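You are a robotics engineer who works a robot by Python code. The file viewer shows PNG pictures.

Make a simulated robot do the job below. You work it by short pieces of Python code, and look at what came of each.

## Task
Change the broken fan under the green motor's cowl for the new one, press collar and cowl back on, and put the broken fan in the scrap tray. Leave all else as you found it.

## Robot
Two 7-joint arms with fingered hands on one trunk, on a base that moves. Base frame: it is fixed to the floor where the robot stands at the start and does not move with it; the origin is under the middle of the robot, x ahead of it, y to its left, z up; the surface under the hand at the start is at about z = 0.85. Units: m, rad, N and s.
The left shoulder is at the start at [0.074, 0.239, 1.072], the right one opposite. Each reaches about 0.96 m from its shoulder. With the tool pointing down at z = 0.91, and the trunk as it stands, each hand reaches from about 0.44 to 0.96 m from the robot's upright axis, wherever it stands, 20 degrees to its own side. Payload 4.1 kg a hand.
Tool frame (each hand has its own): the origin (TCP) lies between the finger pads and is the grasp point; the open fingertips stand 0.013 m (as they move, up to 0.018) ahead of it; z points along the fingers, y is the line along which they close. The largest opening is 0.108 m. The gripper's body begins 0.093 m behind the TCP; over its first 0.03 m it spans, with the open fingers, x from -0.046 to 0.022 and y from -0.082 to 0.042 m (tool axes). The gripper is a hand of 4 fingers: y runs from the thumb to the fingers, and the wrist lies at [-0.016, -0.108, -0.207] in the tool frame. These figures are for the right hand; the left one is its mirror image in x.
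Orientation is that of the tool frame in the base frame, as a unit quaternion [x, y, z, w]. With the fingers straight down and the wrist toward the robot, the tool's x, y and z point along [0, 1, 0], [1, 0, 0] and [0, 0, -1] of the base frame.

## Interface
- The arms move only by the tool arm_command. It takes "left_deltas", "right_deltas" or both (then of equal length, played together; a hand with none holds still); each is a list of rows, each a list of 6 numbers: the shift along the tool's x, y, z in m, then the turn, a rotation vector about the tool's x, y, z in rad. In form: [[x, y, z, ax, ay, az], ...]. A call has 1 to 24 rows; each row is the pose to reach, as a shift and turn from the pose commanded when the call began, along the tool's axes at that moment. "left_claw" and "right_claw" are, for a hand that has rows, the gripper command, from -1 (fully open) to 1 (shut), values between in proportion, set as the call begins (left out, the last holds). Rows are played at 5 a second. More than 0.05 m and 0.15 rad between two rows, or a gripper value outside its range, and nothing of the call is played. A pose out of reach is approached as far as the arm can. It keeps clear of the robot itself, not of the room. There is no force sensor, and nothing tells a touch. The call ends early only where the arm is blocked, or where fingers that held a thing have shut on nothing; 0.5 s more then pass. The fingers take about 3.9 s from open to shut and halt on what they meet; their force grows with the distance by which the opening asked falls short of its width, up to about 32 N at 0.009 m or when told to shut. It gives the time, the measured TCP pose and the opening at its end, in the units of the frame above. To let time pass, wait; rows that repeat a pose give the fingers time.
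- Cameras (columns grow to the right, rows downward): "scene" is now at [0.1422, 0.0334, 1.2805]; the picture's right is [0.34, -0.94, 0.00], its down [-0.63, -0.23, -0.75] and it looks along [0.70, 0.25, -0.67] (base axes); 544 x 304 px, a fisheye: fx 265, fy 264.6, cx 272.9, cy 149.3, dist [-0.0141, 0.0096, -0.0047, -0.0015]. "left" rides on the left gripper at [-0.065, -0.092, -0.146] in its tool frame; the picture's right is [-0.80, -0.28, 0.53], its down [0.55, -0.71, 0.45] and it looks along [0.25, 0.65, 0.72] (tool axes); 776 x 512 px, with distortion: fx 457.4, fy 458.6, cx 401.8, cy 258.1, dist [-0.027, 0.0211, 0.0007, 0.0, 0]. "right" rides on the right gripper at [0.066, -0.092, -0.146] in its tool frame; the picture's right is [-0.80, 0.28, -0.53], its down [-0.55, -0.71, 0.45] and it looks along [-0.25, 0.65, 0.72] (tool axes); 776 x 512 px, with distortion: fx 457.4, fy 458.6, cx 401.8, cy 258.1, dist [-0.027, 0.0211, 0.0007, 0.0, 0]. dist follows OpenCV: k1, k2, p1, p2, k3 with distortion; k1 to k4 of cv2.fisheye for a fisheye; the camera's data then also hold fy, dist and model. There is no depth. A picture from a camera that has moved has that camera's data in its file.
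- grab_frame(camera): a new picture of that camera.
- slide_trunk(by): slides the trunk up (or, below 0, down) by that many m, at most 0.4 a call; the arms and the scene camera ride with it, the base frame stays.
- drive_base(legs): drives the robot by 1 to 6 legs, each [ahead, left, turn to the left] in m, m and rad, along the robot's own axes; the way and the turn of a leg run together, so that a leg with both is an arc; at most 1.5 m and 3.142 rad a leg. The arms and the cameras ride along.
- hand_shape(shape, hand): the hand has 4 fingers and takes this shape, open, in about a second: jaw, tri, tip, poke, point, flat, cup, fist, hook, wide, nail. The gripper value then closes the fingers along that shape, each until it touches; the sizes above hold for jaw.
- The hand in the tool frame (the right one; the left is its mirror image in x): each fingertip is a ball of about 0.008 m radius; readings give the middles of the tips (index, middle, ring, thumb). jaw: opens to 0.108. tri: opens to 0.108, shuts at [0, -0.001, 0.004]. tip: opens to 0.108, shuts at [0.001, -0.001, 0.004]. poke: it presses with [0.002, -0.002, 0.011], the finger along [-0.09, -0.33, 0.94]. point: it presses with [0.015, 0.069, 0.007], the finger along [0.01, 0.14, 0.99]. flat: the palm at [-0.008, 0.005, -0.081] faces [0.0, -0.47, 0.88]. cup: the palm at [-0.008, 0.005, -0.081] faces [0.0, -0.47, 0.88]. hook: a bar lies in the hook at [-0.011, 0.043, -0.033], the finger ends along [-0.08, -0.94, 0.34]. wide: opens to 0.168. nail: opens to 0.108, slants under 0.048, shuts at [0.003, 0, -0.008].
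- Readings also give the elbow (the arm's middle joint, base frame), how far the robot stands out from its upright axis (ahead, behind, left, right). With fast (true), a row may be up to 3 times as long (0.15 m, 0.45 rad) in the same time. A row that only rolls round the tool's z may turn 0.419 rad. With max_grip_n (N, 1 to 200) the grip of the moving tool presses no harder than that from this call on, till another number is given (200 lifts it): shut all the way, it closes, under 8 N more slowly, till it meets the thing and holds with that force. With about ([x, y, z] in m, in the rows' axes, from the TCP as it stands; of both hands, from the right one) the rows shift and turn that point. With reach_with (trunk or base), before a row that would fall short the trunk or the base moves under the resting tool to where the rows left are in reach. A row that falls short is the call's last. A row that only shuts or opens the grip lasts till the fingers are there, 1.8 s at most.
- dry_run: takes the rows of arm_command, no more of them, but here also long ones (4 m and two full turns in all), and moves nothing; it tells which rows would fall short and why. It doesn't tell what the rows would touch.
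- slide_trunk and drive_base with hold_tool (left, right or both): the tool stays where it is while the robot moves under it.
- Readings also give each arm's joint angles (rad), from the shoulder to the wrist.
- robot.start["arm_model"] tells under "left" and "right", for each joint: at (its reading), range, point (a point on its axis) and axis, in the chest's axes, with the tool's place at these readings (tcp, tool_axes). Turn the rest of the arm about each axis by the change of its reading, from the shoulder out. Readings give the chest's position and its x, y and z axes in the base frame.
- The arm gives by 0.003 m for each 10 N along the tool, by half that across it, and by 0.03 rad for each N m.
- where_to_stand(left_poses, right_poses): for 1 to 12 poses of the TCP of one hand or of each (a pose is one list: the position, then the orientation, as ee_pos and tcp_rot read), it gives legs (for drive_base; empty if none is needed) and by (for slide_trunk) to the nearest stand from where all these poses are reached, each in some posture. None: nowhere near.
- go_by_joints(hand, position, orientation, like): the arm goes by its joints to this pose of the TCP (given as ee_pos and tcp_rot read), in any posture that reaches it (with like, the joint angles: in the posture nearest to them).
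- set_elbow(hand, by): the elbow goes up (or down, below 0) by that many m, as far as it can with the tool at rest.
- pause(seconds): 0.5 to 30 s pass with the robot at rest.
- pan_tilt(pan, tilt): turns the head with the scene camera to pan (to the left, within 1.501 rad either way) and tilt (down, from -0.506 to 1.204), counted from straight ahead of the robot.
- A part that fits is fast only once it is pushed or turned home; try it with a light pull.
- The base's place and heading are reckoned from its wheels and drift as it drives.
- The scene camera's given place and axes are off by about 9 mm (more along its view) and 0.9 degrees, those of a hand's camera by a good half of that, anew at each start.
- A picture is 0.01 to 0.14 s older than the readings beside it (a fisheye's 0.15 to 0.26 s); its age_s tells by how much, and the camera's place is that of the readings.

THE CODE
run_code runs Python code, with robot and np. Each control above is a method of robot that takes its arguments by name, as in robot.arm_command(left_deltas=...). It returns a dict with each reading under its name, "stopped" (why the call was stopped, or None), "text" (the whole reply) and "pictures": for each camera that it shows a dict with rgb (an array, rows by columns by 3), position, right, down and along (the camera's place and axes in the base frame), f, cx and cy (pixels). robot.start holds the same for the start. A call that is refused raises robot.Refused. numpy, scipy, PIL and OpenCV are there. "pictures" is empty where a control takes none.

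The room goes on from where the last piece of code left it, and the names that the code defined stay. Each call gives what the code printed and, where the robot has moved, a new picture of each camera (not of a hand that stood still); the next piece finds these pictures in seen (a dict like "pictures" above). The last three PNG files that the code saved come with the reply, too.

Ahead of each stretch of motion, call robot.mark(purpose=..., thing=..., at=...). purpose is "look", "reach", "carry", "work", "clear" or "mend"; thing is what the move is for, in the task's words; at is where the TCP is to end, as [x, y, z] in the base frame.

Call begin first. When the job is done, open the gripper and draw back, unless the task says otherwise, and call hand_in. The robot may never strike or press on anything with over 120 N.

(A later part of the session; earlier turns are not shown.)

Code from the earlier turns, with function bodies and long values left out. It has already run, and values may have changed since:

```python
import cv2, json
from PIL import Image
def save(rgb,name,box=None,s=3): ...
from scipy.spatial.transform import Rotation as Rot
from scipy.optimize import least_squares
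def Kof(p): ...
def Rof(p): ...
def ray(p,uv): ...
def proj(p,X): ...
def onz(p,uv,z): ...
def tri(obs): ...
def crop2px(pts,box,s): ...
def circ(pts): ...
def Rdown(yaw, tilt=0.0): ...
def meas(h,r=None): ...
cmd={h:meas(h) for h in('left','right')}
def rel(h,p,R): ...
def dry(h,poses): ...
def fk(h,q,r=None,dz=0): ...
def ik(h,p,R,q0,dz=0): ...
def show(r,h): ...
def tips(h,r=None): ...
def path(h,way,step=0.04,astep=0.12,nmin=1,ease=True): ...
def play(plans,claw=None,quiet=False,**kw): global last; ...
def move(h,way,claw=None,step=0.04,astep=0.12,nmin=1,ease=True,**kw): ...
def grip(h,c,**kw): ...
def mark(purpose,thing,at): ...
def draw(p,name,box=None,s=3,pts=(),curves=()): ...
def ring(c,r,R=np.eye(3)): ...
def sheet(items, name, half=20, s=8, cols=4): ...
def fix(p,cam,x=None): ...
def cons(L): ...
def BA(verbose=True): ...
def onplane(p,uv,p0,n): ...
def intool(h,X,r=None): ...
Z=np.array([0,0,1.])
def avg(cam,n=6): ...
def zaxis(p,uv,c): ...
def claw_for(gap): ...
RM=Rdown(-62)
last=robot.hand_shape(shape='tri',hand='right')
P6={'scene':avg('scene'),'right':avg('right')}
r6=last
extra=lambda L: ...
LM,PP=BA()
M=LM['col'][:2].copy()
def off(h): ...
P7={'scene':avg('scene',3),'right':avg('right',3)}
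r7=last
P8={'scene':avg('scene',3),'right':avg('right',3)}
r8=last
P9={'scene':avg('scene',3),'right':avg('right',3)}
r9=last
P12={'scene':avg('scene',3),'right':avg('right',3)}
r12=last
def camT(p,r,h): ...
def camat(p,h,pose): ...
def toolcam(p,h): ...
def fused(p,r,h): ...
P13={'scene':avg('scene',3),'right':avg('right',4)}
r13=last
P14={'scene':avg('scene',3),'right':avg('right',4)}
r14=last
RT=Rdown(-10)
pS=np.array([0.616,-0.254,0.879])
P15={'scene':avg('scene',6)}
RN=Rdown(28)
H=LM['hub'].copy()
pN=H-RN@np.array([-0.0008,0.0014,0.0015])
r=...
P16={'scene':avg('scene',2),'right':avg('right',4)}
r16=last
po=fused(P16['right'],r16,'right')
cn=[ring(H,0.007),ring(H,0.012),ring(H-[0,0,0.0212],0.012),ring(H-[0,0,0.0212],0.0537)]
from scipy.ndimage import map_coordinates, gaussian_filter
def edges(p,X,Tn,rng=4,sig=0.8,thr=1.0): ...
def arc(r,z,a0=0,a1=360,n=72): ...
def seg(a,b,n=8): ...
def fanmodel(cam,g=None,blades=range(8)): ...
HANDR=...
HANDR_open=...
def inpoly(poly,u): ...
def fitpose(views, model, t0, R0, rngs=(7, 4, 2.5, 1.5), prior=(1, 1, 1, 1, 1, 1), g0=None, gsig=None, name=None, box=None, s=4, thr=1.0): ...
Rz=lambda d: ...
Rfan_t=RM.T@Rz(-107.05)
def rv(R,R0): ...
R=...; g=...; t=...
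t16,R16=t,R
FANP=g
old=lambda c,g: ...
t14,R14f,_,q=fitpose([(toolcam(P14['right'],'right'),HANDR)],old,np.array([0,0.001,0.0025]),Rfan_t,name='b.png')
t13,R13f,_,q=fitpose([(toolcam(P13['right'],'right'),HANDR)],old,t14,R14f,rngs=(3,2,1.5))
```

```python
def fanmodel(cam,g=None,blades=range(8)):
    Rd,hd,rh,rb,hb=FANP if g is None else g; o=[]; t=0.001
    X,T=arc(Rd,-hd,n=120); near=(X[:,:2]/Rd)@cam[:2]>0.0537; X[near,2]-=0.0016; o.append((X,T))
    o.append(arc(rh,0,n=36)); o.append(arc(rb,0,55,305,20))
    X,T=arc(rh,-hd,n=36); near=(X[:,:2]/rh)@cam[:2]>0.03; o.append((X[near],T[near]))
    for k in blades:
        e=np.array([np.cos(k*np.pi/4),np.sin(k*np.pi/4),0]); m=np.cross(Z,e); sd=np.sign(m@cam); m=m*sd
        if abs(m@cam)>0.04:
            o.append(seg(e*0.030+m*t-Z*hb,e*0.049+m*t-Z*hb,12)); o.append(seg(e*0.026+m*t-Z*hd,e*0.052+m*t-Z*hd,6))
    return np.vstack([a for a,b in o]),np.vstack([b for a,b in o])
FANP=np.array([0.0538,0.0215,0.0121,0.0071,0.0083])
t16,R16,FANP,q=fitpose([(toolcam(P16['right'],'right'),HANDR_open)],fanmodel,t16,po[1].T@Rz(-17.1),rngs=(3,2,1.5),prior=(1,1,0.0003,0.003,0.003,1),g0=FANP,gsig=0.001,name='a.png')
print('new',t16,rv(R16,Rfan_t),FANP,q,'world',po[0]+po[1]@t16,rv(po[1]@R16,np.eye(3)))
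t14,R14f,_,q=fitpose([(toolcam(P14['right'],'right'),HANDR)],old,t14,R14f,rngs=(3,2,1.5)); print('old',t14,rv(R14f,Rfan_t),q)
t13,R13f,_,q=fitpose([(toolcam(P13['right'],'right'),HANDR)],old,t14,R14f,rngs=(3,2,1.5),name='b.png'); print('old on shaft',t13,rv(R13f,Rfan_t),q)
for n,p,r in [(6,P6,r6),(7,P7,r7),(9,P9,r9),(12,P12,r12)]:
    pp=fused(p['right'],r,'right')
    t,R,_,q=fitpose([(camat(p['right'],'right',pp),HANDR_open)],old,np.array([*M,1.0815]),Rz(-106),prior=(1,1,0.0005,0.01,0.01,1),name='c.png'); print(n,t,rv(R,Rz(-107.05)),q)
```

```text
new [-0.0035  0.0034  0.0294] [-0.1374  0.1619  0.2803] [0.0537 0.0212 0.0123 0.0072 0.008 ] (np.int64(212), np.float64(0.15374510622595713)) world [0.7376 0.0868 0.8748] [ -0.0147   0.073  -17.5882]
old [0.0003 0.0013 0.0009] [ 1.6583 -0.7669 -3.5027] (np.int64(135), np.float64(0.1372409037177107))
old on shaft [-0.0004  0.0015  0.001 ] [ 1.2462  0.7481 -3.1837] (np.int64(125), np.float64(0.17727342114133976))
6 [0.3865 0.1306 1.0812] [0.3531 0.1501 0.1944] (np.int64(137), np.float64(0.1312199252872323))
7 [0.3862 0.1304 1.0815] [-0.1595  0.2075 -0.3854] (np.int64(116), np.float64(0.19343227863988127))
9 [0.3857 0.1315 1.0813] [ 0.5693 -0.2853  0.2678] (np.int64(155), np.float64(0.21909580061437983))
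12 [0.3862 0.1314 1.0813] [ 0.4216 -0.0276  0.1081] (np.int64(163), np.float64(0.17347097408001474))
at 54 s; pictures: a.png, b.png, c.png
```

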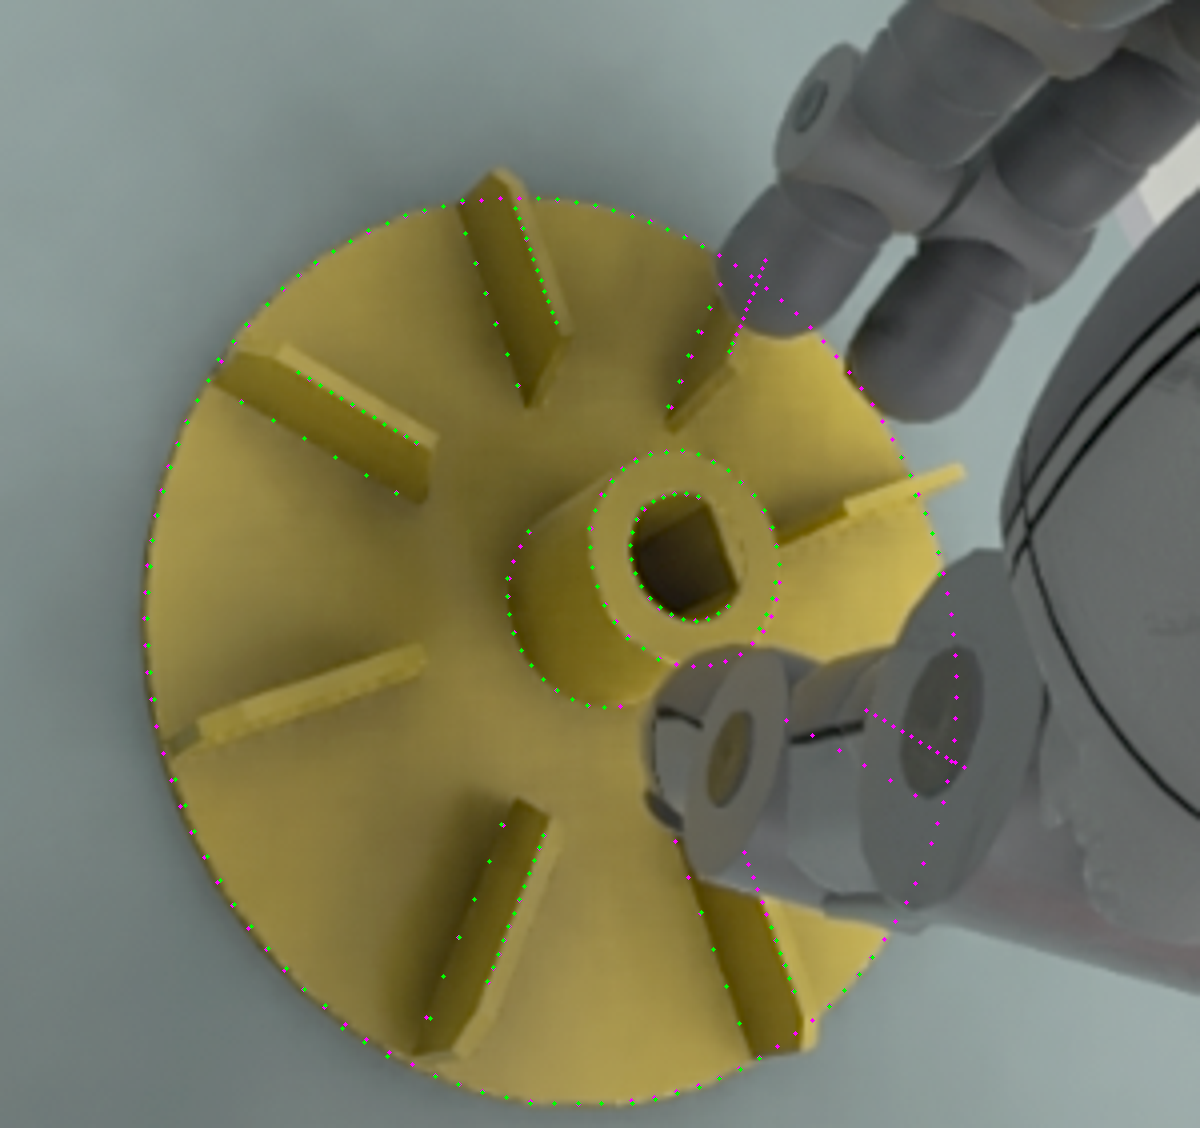

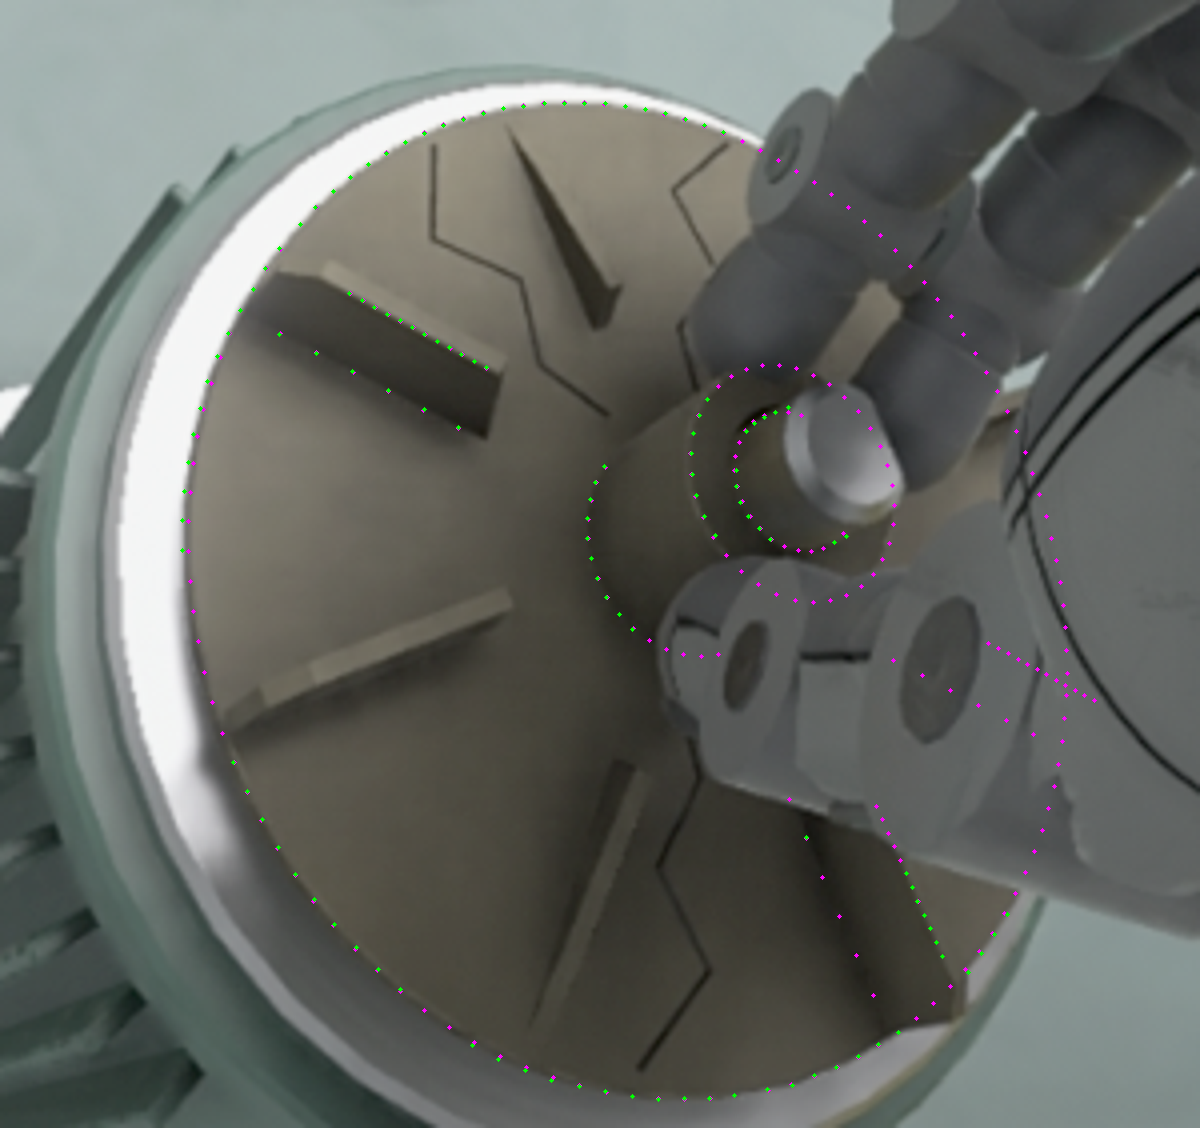

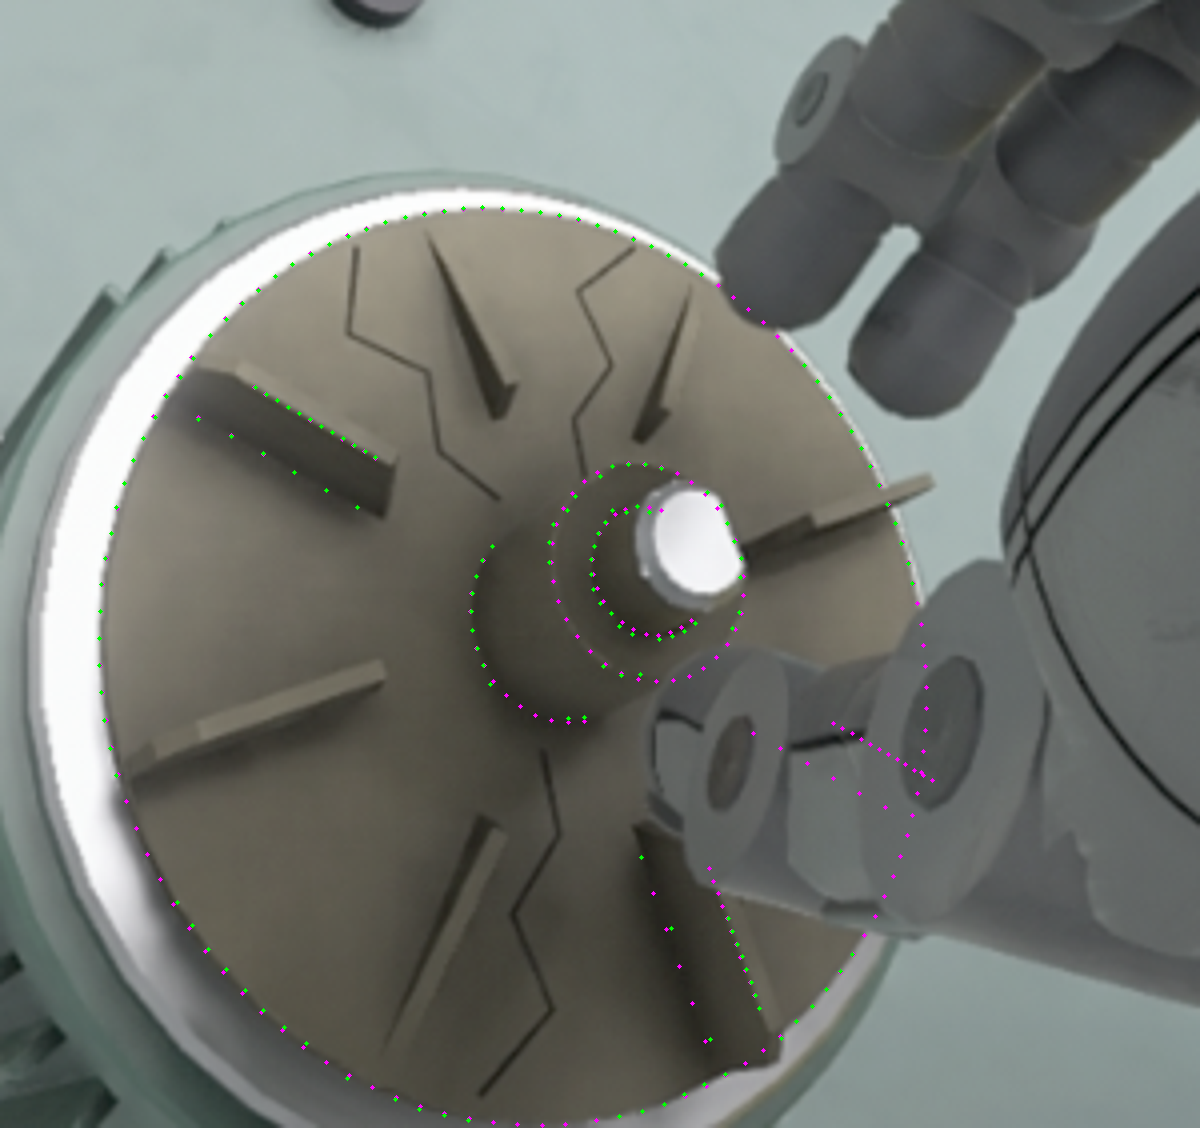

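```python
pN2=cmd['right'][0]+po[1]@(t16-np.array([-0.0002,0.0012,0.0013]))
mark('reach','new fan',pN2)
r=move('right',[(pN2+0.016*Z,RN),(pN2,RN)],claw=claw_for(0.029),step=0.007); print(r['right_fingertips'])
a=avg('right',3)
t,R,_,q=fitpose([(toolcam(a,'right'),HANDR_open)],fanmodel,np.array([-0.0002,0.0012,0.0013]),R16,name='a.png'); print(t,rv(R,Rfan_t),q)
if np.linalg.norm(t-[-0.0002,0.0012,0.0013])<0.0015:
    r=grip('right',1.0,max_grip_n=14); print(r['right_fingertips'])
    a=avg('right',3)
    t,R,_,q=fitpose([(toolcam(a,'right'),HANDR)],fanmodel,t,R,name='b.png'); print(t,rv(R,Rfan_t),q)
```

```text
right t 55.7 stopped None pos [0.7366 0.0867 0.8779] err mm [-0.8463  0.5371  1.6638] rot err [-0.0017  0.001  -0.0046] gap 0.028
[[0.0086, 0.0216, 0.004], [-0.0087, 0.0222, 0.0048], [-0.0269, -0.0075, -0.0606], [-0.0009, -0.0233, 0.0033]]
[0.0001 0.0009 0.0022] [0.0531 0.1723 0.3432] (np.int64(189), np.float64(0.1743665509756036))
right t 57.0 stopped None pos [0.7367 0.0866 0.878 ] err mm [-0.7463  0.4371  1.7638] rot err [-0.0017  0.001  -0.0046] gap 0.017
[[0.01, 0.0167, 0.0051], [-0.0098, 0.0144, 0.0033], [-0.0262, -0.0082, -0.0652], [0.0, -0.0165, 0.003]]
[0.0014 0.0026 0.0015] [ 0.8261 -0.3551 -0.8089] (np.int64(176), np.float64(0.16768458713575474))
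at 57 s; pictures: scene, right, a.png, b.png
```

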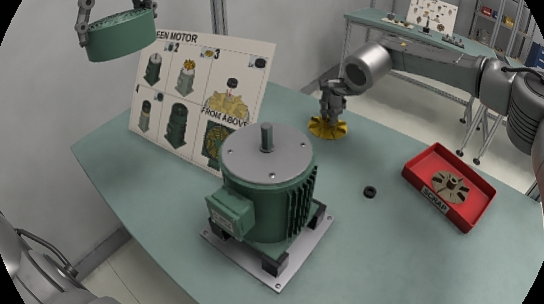

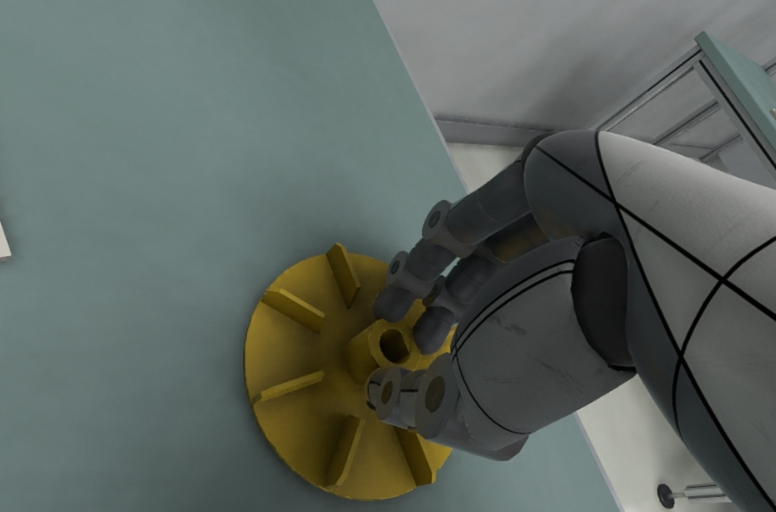

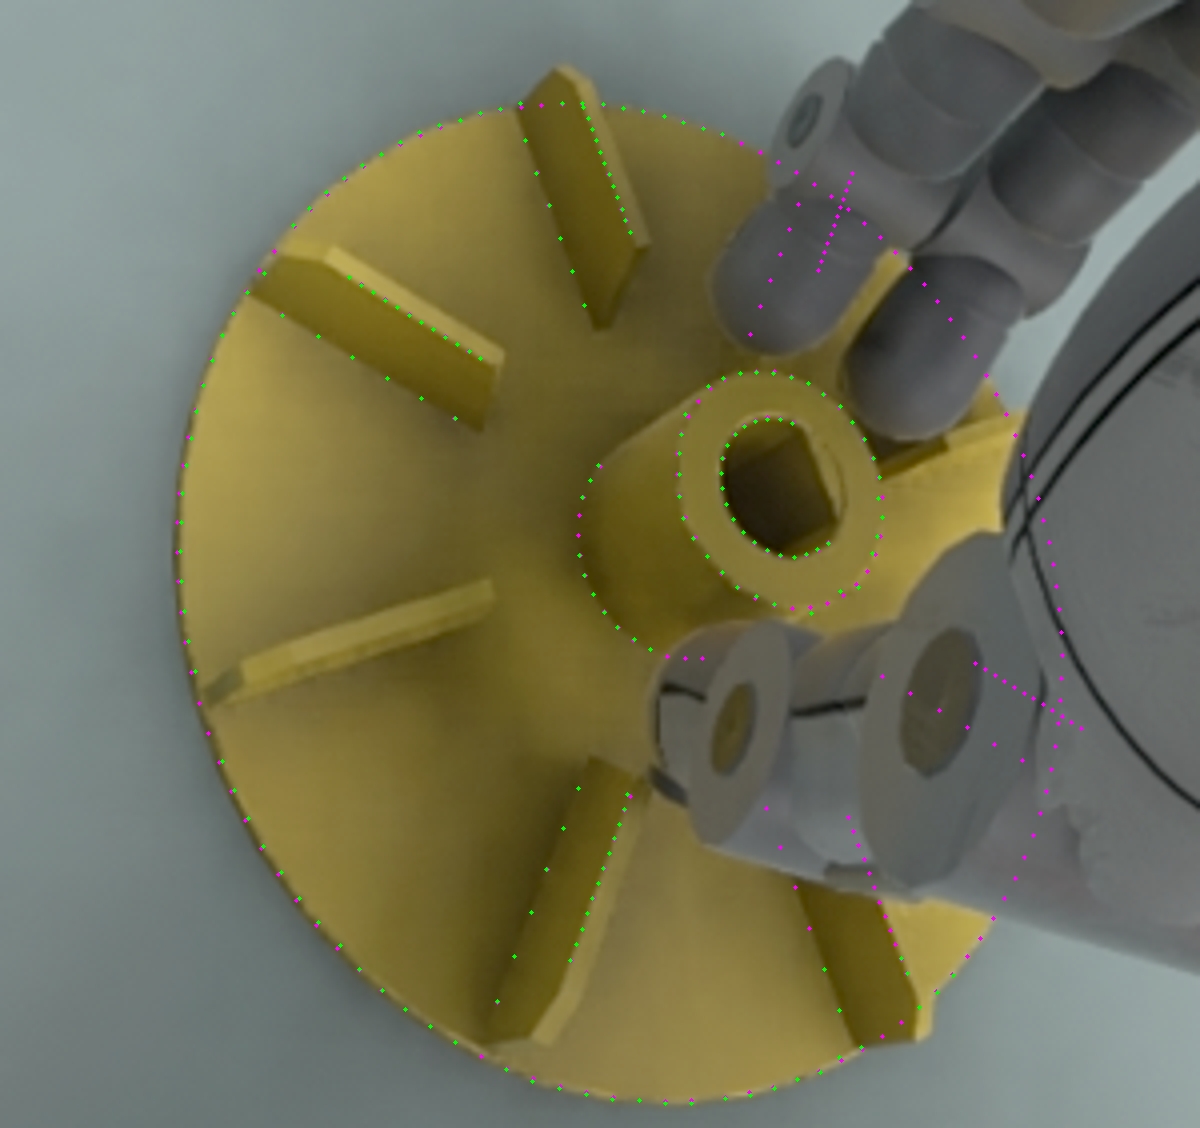

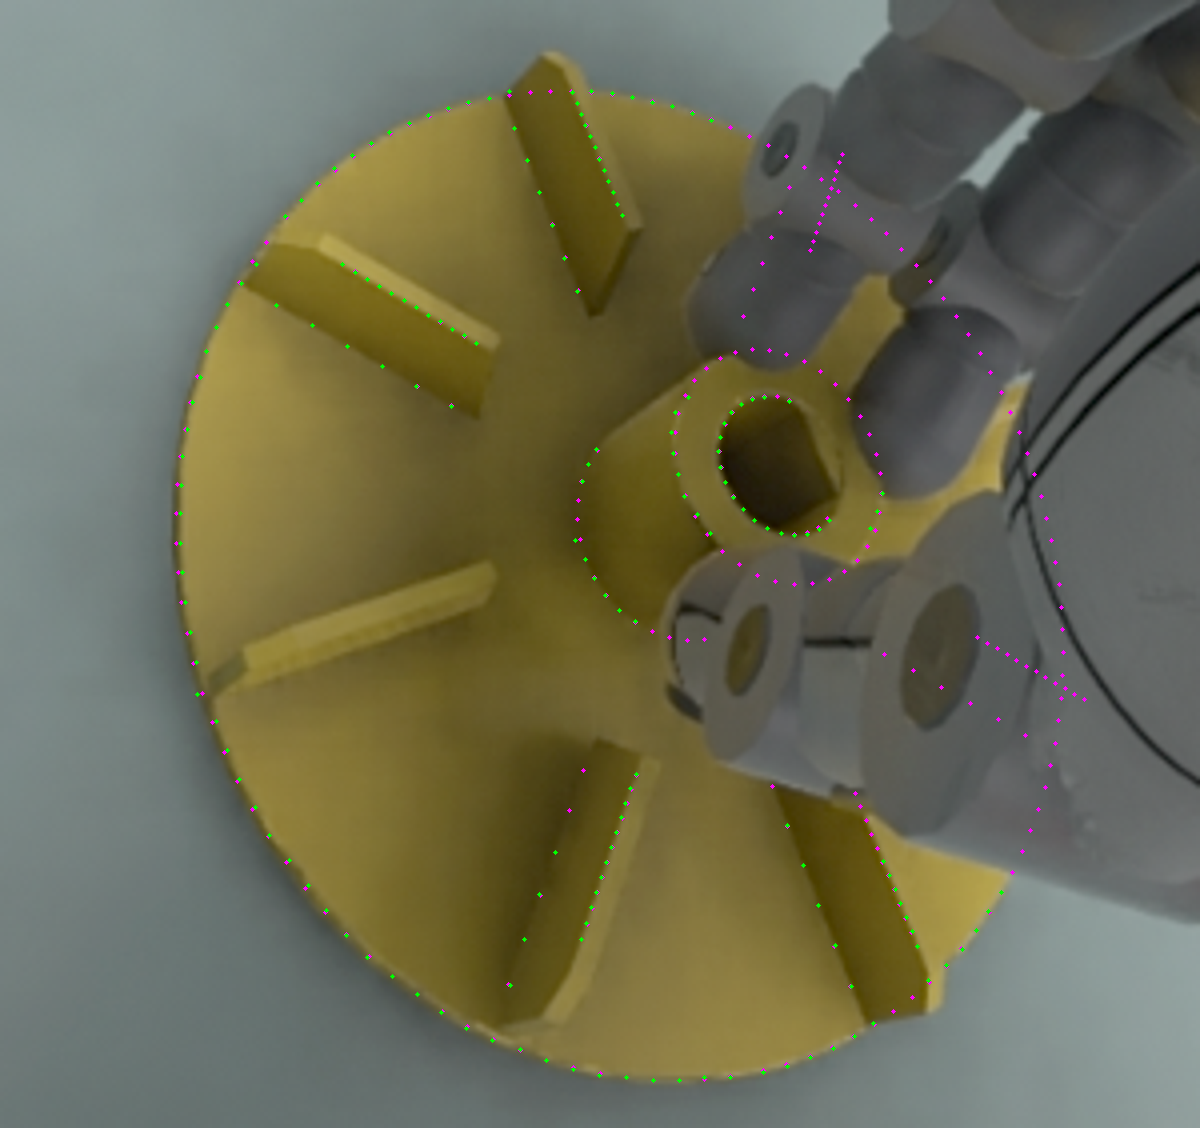

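```python
tN,RNf=t,R
M=np.array([0.3861,0.1308])
def tool_for(tw,Rw,t,R):
    Rt=Rw@R.T; return tw-Rt@t,Rt
pI,RI=tool_for(np.array([*M,1.0815+0.042]),Rz(-107.05),tN,RNf)
pI=pI+[0.0008,0.0008,-0.0008]
mark('carry','new fan',pI)
r=move('right',[(pN2+0.03*Z,RN),([0.68,0.05,1.07],Rdown(13)),([0.55,0.05,1.14],Rdown(-20)),([0.43,0.10,1.142],Rdown(-51)),(pI,RI)],step=0.035); print(r['right_fingertips'])
P17={'scene':avg('scene',4),'right':avg('right',4)}; r17=last; po=fused(P17['right'],r17,'right')
tN,RNf,_,q=fitpose([(toolcam(P17['right'],'right'),HANDR)],fanmodel,tN,RNf,name='a.png',box=(180,230,480,512)); print(tN,rv(RNf,Rfan_t),q)
print('world',po[0]+po[1]@tN,rv(po[1]@RNf,Rz(-107.05)))
```

```text
right t 61.1 stopped None pos [0.3824 0.1302 1.1238] err mm [-2.0466 -3.0357 -0.3066] rot err [-0.0019 -0.0072 -0.004 ] gap 0.0161
[[0.0096, 0.0165, 0.0034], [-0.0094, 0.014, 0.004], [-0.0269, -0.0038, -0.0712], [0.0, -0.0165, 0.003]]
[0.0018 0.0023 0.0016] [ 1.7787  1.422  -0.4821] (np.int64(169), np.float64(0.1704135820417415))
world [0.3853 0.1299 1.1226] [ 1.5661 -1.5185 -0.518 ]
at 61 s; pictures: scene, right, a.png
```

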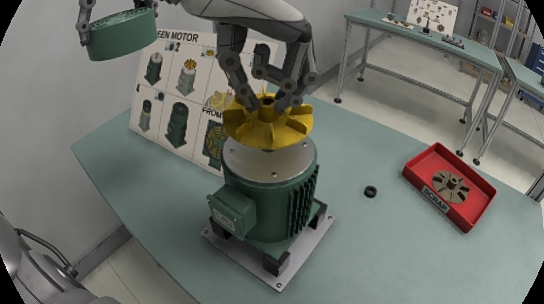

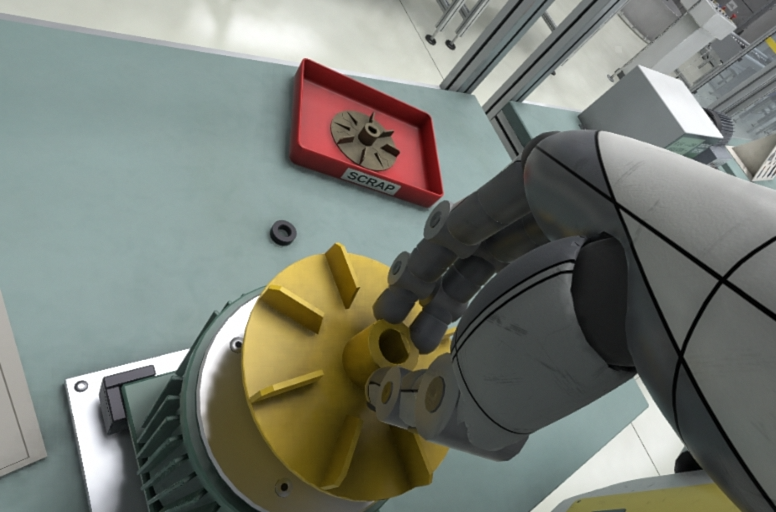

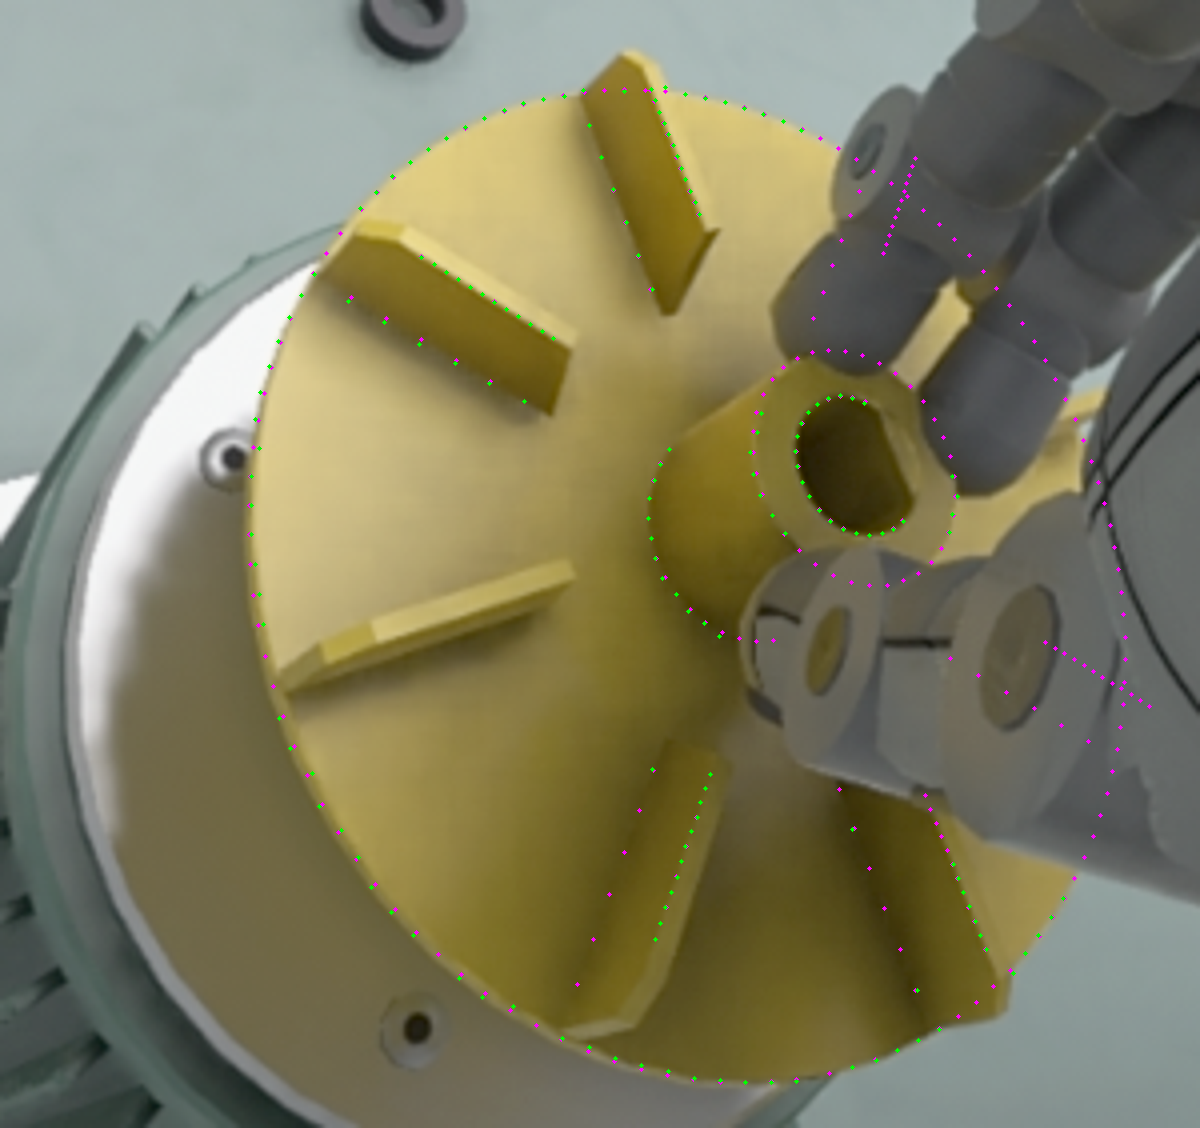

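```python
# motor frame: origin shaft top centre, axes as base
MOTP=np.array([0.0598,0.0365,0.0625,0.046,0.0057])
def motmodel(cam,g=None,shaft=True):
    rs,zs,rg,zg,rt=MOTP if g is None else g; o=[]
    o.append(arc(rs,-zs,n=120))
    if shaft: o.append(arc(rt,0,-107+60,-107+300,30))
    return np.vstack([a for a,b in o]),np.vstack([b for a,b in o])
S15=fix(P15['scene'],'scene'); top=np.array([*M,1.091])
print('shield z',zaxis(S15,crop2px([(510,385)],(215,110),10),M),circ(onz(S15,crop2px([(58,420),(972,410),(530,730),(200,200),(800,180),(200,640),(850,630)],(215,110),10),1.0545)))
pp=fused(P12['right'],r12,'right'); c12=camat(P12['right'],'right',pp)
top12=np.array([0.3862,0.1310,1.091])
draw(c12,'a.png',(180,255,440,512),5,[],[ring(top12,0.0057),ring(top12-0.0365*Z,0.059)])
c17=camat(P17['right'],'right',po)
draw(c17,'b.png',(170,255,430,512),5,[],[ring(top,0.0057),ring(top-0.0365*Z,0.059)])
```

```text
shield z [0.3862 0.1306 1.0516] (array([0.3839, 0.129 , 0.0594]), np.float64(0.0008037178744824611))
at 61 s; pictures: a.png, b.png
```

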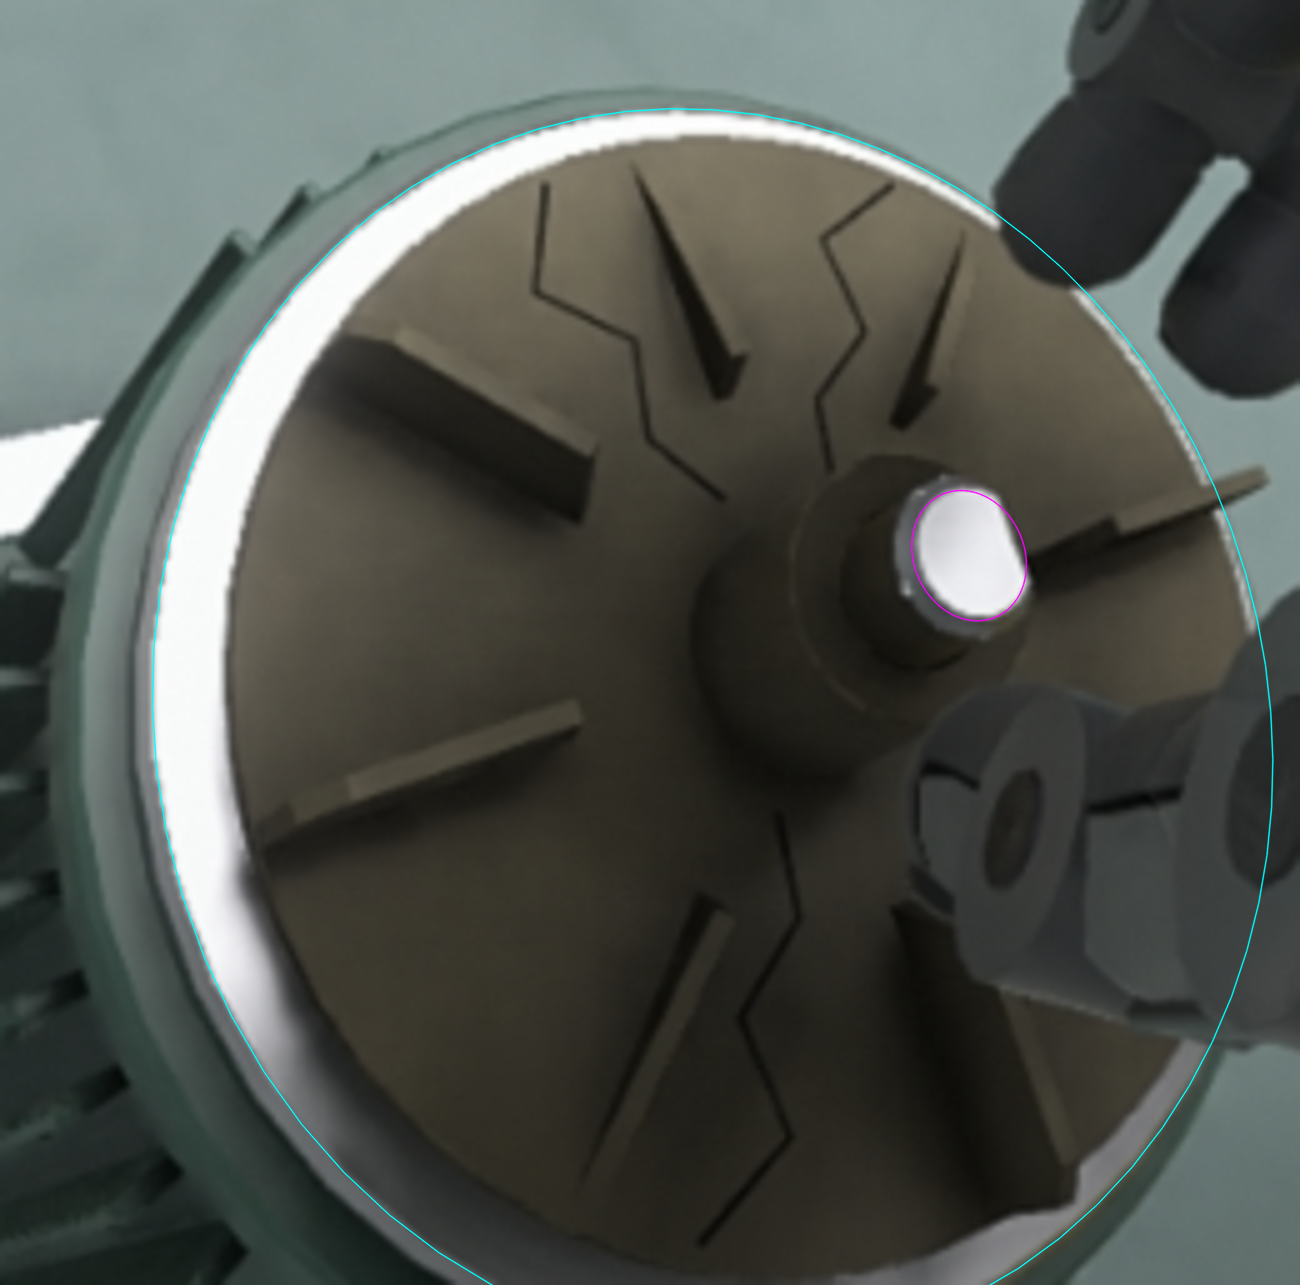

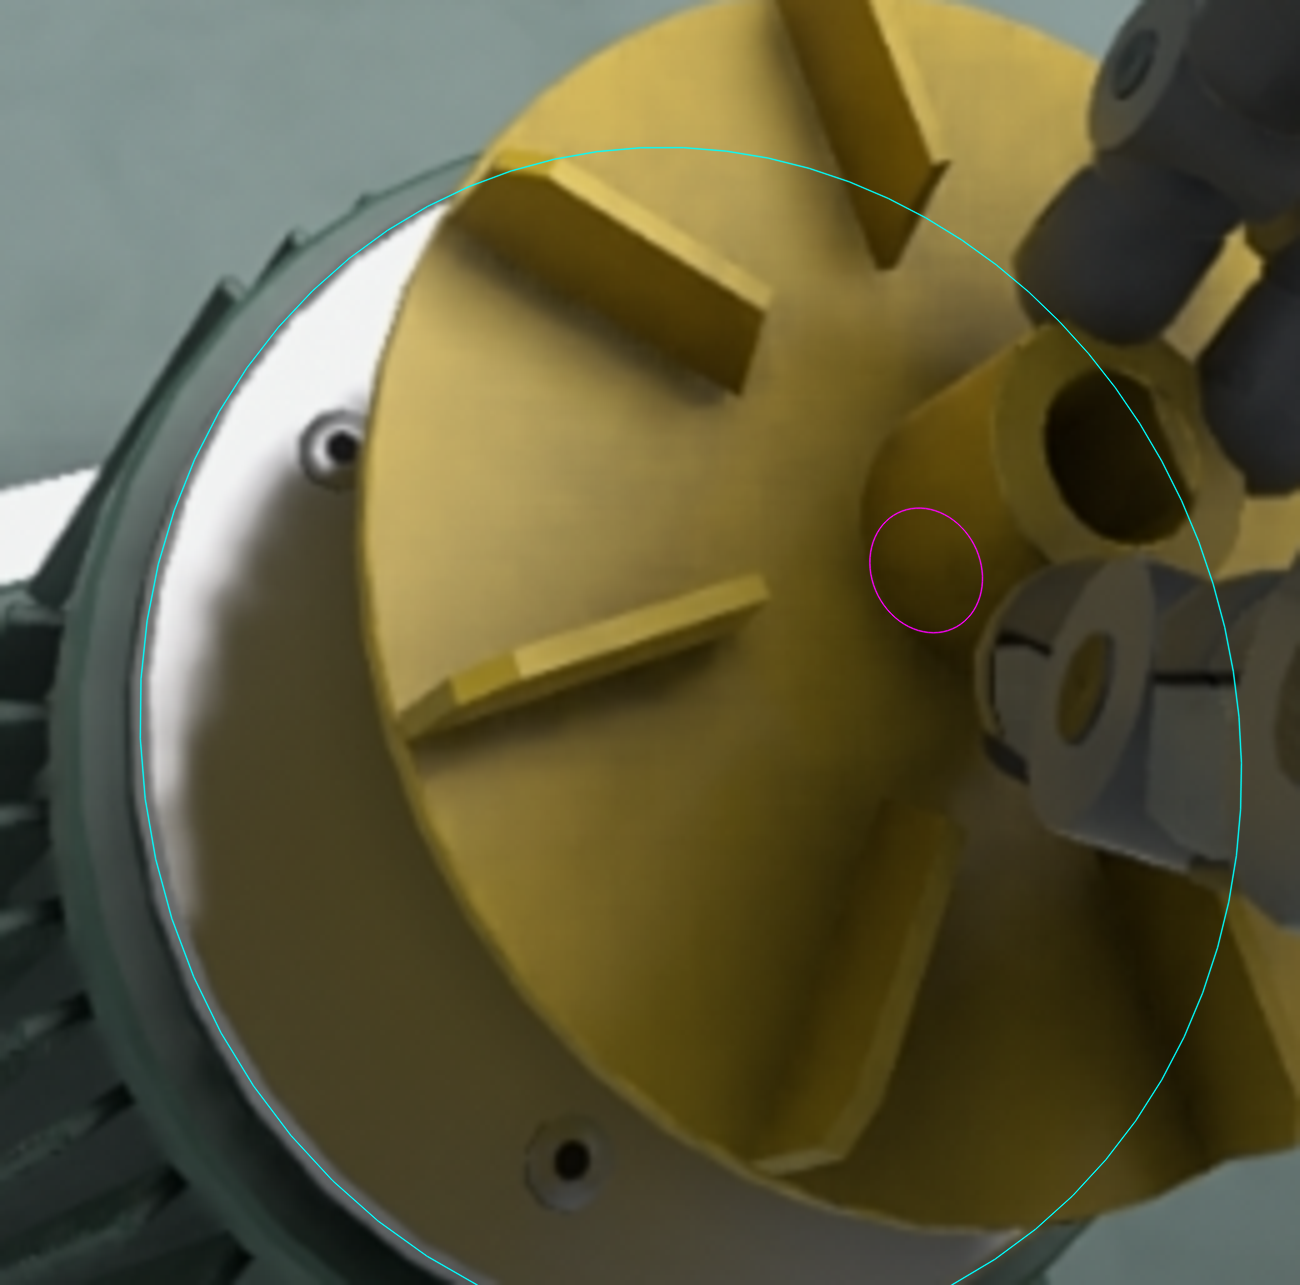

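```python
def gray(p): 
    g=np.log(np.asarray(p['rgb'],np.float32).mean(2)+12); return cv2.GaussianBlur(g,(0,0),0.7)
def track(ref,cur,X,half=9,sr=7):
    out=[]; g0=gray(ref); g1=gray(cur)
    for x in X:
        u0=proj(ref,x)[0]; u1=proj(cur,x)[0]
        if min(u1[0],u1[1],775-u1[0],511-u1[1])<half+sr: out.append((np.nan,np.nan,0)); continue
        n=cur['position']-x; Y=onplane(cur,[u1+(1,0),u1+(0,1)],x,n); A=(proj(ref,Y)-u0).T; k=4
        W=lambda g,A,u,h:cv2.warpAffine(g,np.c_[A/k,u-A@[h,h]],(2*h*k+1,2*h*k+1),flags=cv2.INTER_CUBIC|cv2.WARP_INVERSE_MAP)
        m=cv2.matchTemplate(W(g1,np.eye(2),u1,half+sr),W(g0,A,u0,half),cv2.TM_CCOEFF_NORMED); _,sc,_,l=cv2.minMaxLoc(m)
        out.append((*(u1+np.array(l)/k-sr),sc))
    return np.array(out)
# reference view 12: features with rough heights
F=[((227,304),1.025),((241,294),1.025),((254,287),1.025),((186,368),1.025),((182,392),1.025),((183,412),1.025),((186,432),1.025),((190,452),1.025),((198,474),1.025),((208,492),1.025),
((88,375),0.861),((73,367),0.86),((108,368),0.895),((160,357),0.895),((116,423),0.86),((50,445),0.853),((319,48),0.882),((304,150),0.855),((442,107),0.882),((444,33),0.008),((463,40),0.008),((457,80),0.851),((489,86),0.851)]
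FX=np.array([onz(c12,uv,z)[0] for uv,z in F])
V={n:camat(p['right'],'right',fused(p['right'],r,'right')) for n,p,r in [(12,P12,r12),(6,P6,r6),(7,P7,r7),(8,P8,r8),(9,P9,r9),(13,P13,r13),(14,P14,r14),(17,P17,r17)]}
def shafttop(p,c0):
    t,_,_,q=fitpose([(p,None)],lambda c,g:arc(0.0057,0,-107+65,-107+295,30),c0,np.eye(3),rngs=(4,2.5,1.5),prior=(1,1,1e-6,1e-6,1e-6,1e-6)); return proj(p,t)[0]
ST={n:shafttop(V[n],np.array([0.3861,0.1305,1.091])) for n in(12,6)}
def bump(p,x):
    q=dict(p); q['position']=p['position']+x[:3]; q['right'],q['down'],q['along']=(Rot.from_rotvec(x[3:]).as_matrix()@Rof(p)).T; return q
TR={n:track(c12,V[n],FX) for n in V}; ks=list(V)
def f(x):
    X=FX+x[6*len(ks):-3].reshape(-1,3); s=top12+x[-3:]; o=[]
    for i,n in enumerate(ks):
        p=bump(V[n],x[6*i:6*i+6]); ok=TR[n][:,2]>0.85
        r=((proj(p,X)-TR[n][:,:2])[ok]).ravel()/0.3; o.append(np.sign(r)*np.sqrt(2*np.log1p(r*r/2)))
        if n in ST: o.append((proj(p,s)[0]-ST[n])/0.2)
        o.append(x[6*i:6*i+6]/[.0006,.0006,.0006,.002,.002,.002])
    o.append((X-FX)[:,2]/np.where(FX[:,2]>1,0.02,0.006)); o.append([x[-1]/0.0004])
    return np.concatenate(o)
so=least_squares(f,np.zeros(6*len(ks)+FX.size+3),x_scale=0.001,max_nfev=30)
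VB={n:bump(V[n],so.x[6*i:6*i+6]) for i,n in enumerate(ks)}; FXB=FX+so.x[6*len(ks):-3].reshape(-1,3); TOP=top12+so.x[-3:]
print(so.cost,len(so.fun),'TOP',TOP); print(so.x[:6*len(ks)].reshape(-1,6)); print(FXB[:,2],[int((TR[n][:,2]>0.85).sum()) for n in ks])
def fanworld(p,t0,R0,model=fanmodel,poly=HANDR,rngs=(5,3,2,1.5),name=None):
    t,R,_,q=fitpose([(p,poly)],model,t0,R0,rngs=rngs,name=name); print('hubtop-TOP',(t-TOP)*1000,'bottom-TOP',(t-0.023*R[:,2]-TOP)*1000,'rot',rv(R,Rz(-107.05)),q); return t,R
for n in(6,12,9): fanworld(VB[n],TOP-0.0095*Z,Rz(-107),old,HANDR_open)
fanworld(VB[13],TOP-0.0095*Z,Rz(-104),old)
tw,Rw=fanworld(VB[17],po[0]+po[1]@tN,po[1]@RNf)
```

```text
41.90736819116571 440 TOP [0.3858 0.1299 1.091 ]
[[-0.0004 -0.0005 -0.0001 -0.0002 -0.0001  0.0008]
 [-0.0003  0.0001  0.0002  0.0003  0.0004 -0.0006]
 [-0.      0.0006 -0.0006  0.0006  0.001  -0.0001]
 [ 0.0002 -0.0001  0.0003  0.0005 -0.0003 -0.0006]
 [ 0.0001 -0.0006  0.0001  0.0001 -0.     -0.0008]
 [ 0.0006 -0.0002 -0.0006 -0.0001 -0.0013  0.0001]
 [-0.0002 -0.0002  0.0002  0.0002  0.0004  0.0006]
 [ 0.      0.0007  0.0002 -0.001   0.0004  0.0006]]
[1.0307 1.0338 1.0384 1.0237 1.0338 1.0343 1.0349 1.0357 1.036  1.0357 0.8582 0.858  0.8933 0.8978 0.8612 0.8553 0.8827 0.8514 0.8841 0.0082 0.0082 0.849
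 0.8535] [23, 22, 23, 23, 23, 23, 23, 22]
hubtop-TOP [  0.7032   0.5467 -10.5365] bottom-TOP [  0.3312   0.5735 -33.5335] rot [0.0674 0.9267 0.0724] (np.int64(152), np.float64(0.24777828953787695))
hubtop-TOP [ 0.0944  0.9681 -9.8075] bottom-TOP [  0.1136   1.1545 -32.8067] rot [ 0.4642 -0.0486  0.1758] (np.int64(165), np.float64(0.15880910299836215))
hubtop-TOP [-0.1558  1.0073 -9.812 ] bottom-TOP [  0.0551   1.3112 -32.809 ] rot [ 0.7557 -0.5274  0.3111] (np.int64(151), np.float64(0.20298352271595543))
hubtop-TOP [  0.0671   0.4337 -10.2776] bottom-TOP [  0.0865   0.993  -33.2707] rot [ 1.3917 -0.0873  3.2131] (np.int64(126), np.float64(0.18431615650956934))
hubtop-TOP [-0.4734  0.5414 31.8808] bottom-TOP [0.129  1.145  8.8966] rot [ 1.5105 -1.4946 -0.4838] (np.int64(168), np.float64(0.1761881225633364))
at 61 s; pictures: none, as the robot has not moved
```

```python
def locate(p,r):
    v=camat(p,'right',fused(p,r,'right')); tr=track(VB[12],v,FXB); ok=tr[:,2]>0.85
    def f(x):
        r=((proj(bump(v,x),FXB)-tr[:,:2])[ok]).ravel()/0.3
        return np.r_[np.sign(r)*np.sqrt(2*np.log1p(r*r/2)),x/[.0006,.0006,.0006,.002,.002,.002]]
    s=least_squares(f,np.zeros(6),x_scale=0.001); vb=bump(v,s.x); tc=toolcam(p,'right')
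    R=Rof(vb)@Rof(tc).T; print('locate',ok.sum(),round(s.cost,1),s.x)
    return vb,(vb['position']-R@tc['position'],R)
def corrected(h,po,pt,target,dR):
    # new command so that the held point pt goes to target while the hand turns by dR
    pnew=target+dR@(po[0]-pt); return cmd[h][0]+pnew-po[0],dR@cmd[h][1]
AX=TOP+[0.0001,0.0008,0]; RW=Rot.from_rotvec(np.radians([0.3,0,0.1])).as_matrix()@Rz(-107.05)
v,po=locate(P17['right'],r17)
g=corrected('right',po,tw-0.023*Rw[:,2],AX+0.002*Z,RW@Rw.T)
mark('carry','new fan',g[0]-0.035*Z)
r=move('right',[g],nmin=3)
P18={'scene':avg('scene',3),'right':avg('right',4)}; r18=last
v,po=locate(P18['right'],r18); tw,Rw=fanworld(v,po[0]+po[1]@tN,po[1]@RNf)
```

```text
locate 22 10.1 [ 0.0001  0.0006  0.0003 -0.0008  0.0006  0.0006]
right t 62.4 stopped None pos [0.3836 0.1339 1.119 ] err mm [-1.4495  0.5184  1.7334] rot err [ 0.0078 -0.003  -0.0024] gap 0.0161
locate 23 10.1 [ 0.0004  0.     -0.0001 -0.0002  0.0014 -0.0008]
hubtop-TOP [ 0.91    2.5296 26.4954] bottom-TOP [0.8349 2.8999 3.4985] rot [0.9225 0.1872 0.0143] (np.int64(173), np.float64(0.17587566782352704))
at 62 s; pictures: scene, right
```

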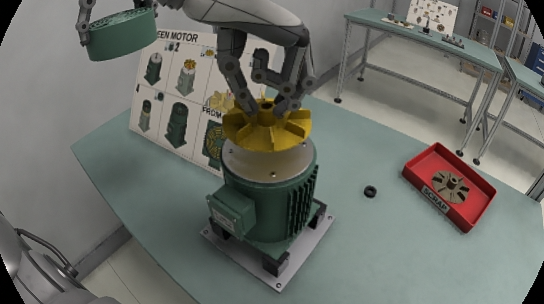

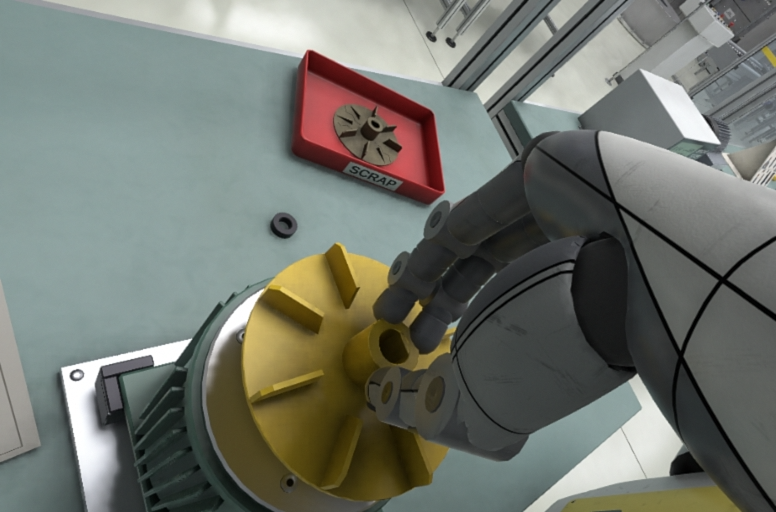

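```python
def fancheck(name=None):
    global v,po,tw,Rw,tN,RNf,PL
    PL=avg('right',3); v,po=locate(PL,last); tw,Rw=fanworld(v,po[0]+po[1]@tN,po[1]@RNf,name=name)
    tN,RNf=(tw-po[0])@po[1],po[1].T@Rw; print('in hand',tN,rv(RNf,Rfan_t),'cmd-act mm',(cmd['right'][0]-po[0])*1000)
g=corrected('right',po,tw-0.023*Rw[:,2],AX+0.0008*Z+[0,0.0003,0],np.eye(3))
r=move('right',[g],nmin=2); fancheck()
```

```text
right t 63.3 stopped None pos [0.383  0.1311 1.1155] err mm [-1.3146 -0.4817  0.9319] rot err [ 0.0078 -0.003  -0.0024] gap 0.0161
locate 23 5.4 [ 0.0004  0.0002 -0.0005  0.0003 -0.0002 -0.0006]
hubtop-TOP [-0.144   0.383  23.0785] bottom-TOP [-0.2179  0.759   0.0816] rot [0.9366 0.1839 0.0044] (np.int64(173), np.float64(0.183533663403029))
in hand [0.0018 0.0021 0.0013] [ 1.7739  1.4401 -0.4594] cmd-act mm [ 1.255   0.2799 -0.8921]
at 63 s; pictures: scene, right
```

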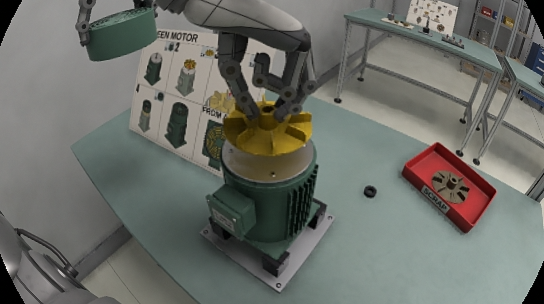

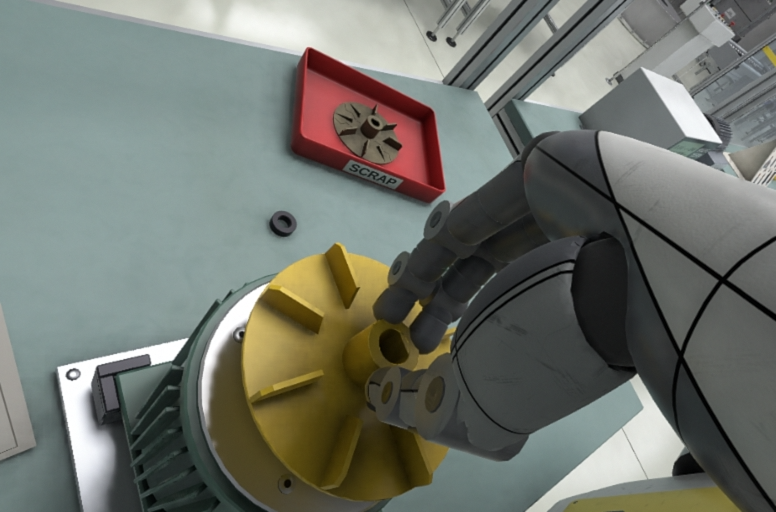

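```python
r=move('right',[(cmd['right'][0]+[0.0002,0,-0.007],cmd['right'][1])],step=0.002); fancheck()
```

```text
right t 64.8 stopped None pos [0.3842 0.1295 1.1087] err mm [-0.3146 -2.0817  1.1319] rot err [ 0.     -0.0049 -0.0023] gap 0.016
locate 23 5.2 [ 0.0001  0.0004  0.0002 -0.0011  0.0009 -0.0006]
hubtop-TOP [ 0.3842  0.2105 16.1579] bottom-TOP [ 0.4224  0.8165 -6.8341] rot [ 1.5091 -0.1061  0.826 ] (np.int64(170), np.float64(0.16743925129296716))
in hand [0.0018 0.0019 0.0015] [ 2.5971  2.1462 -1.2553] cmd-act mm [ 0.7674  0.5474 -1.1294]
at 65 s; pictures: scene, right
```

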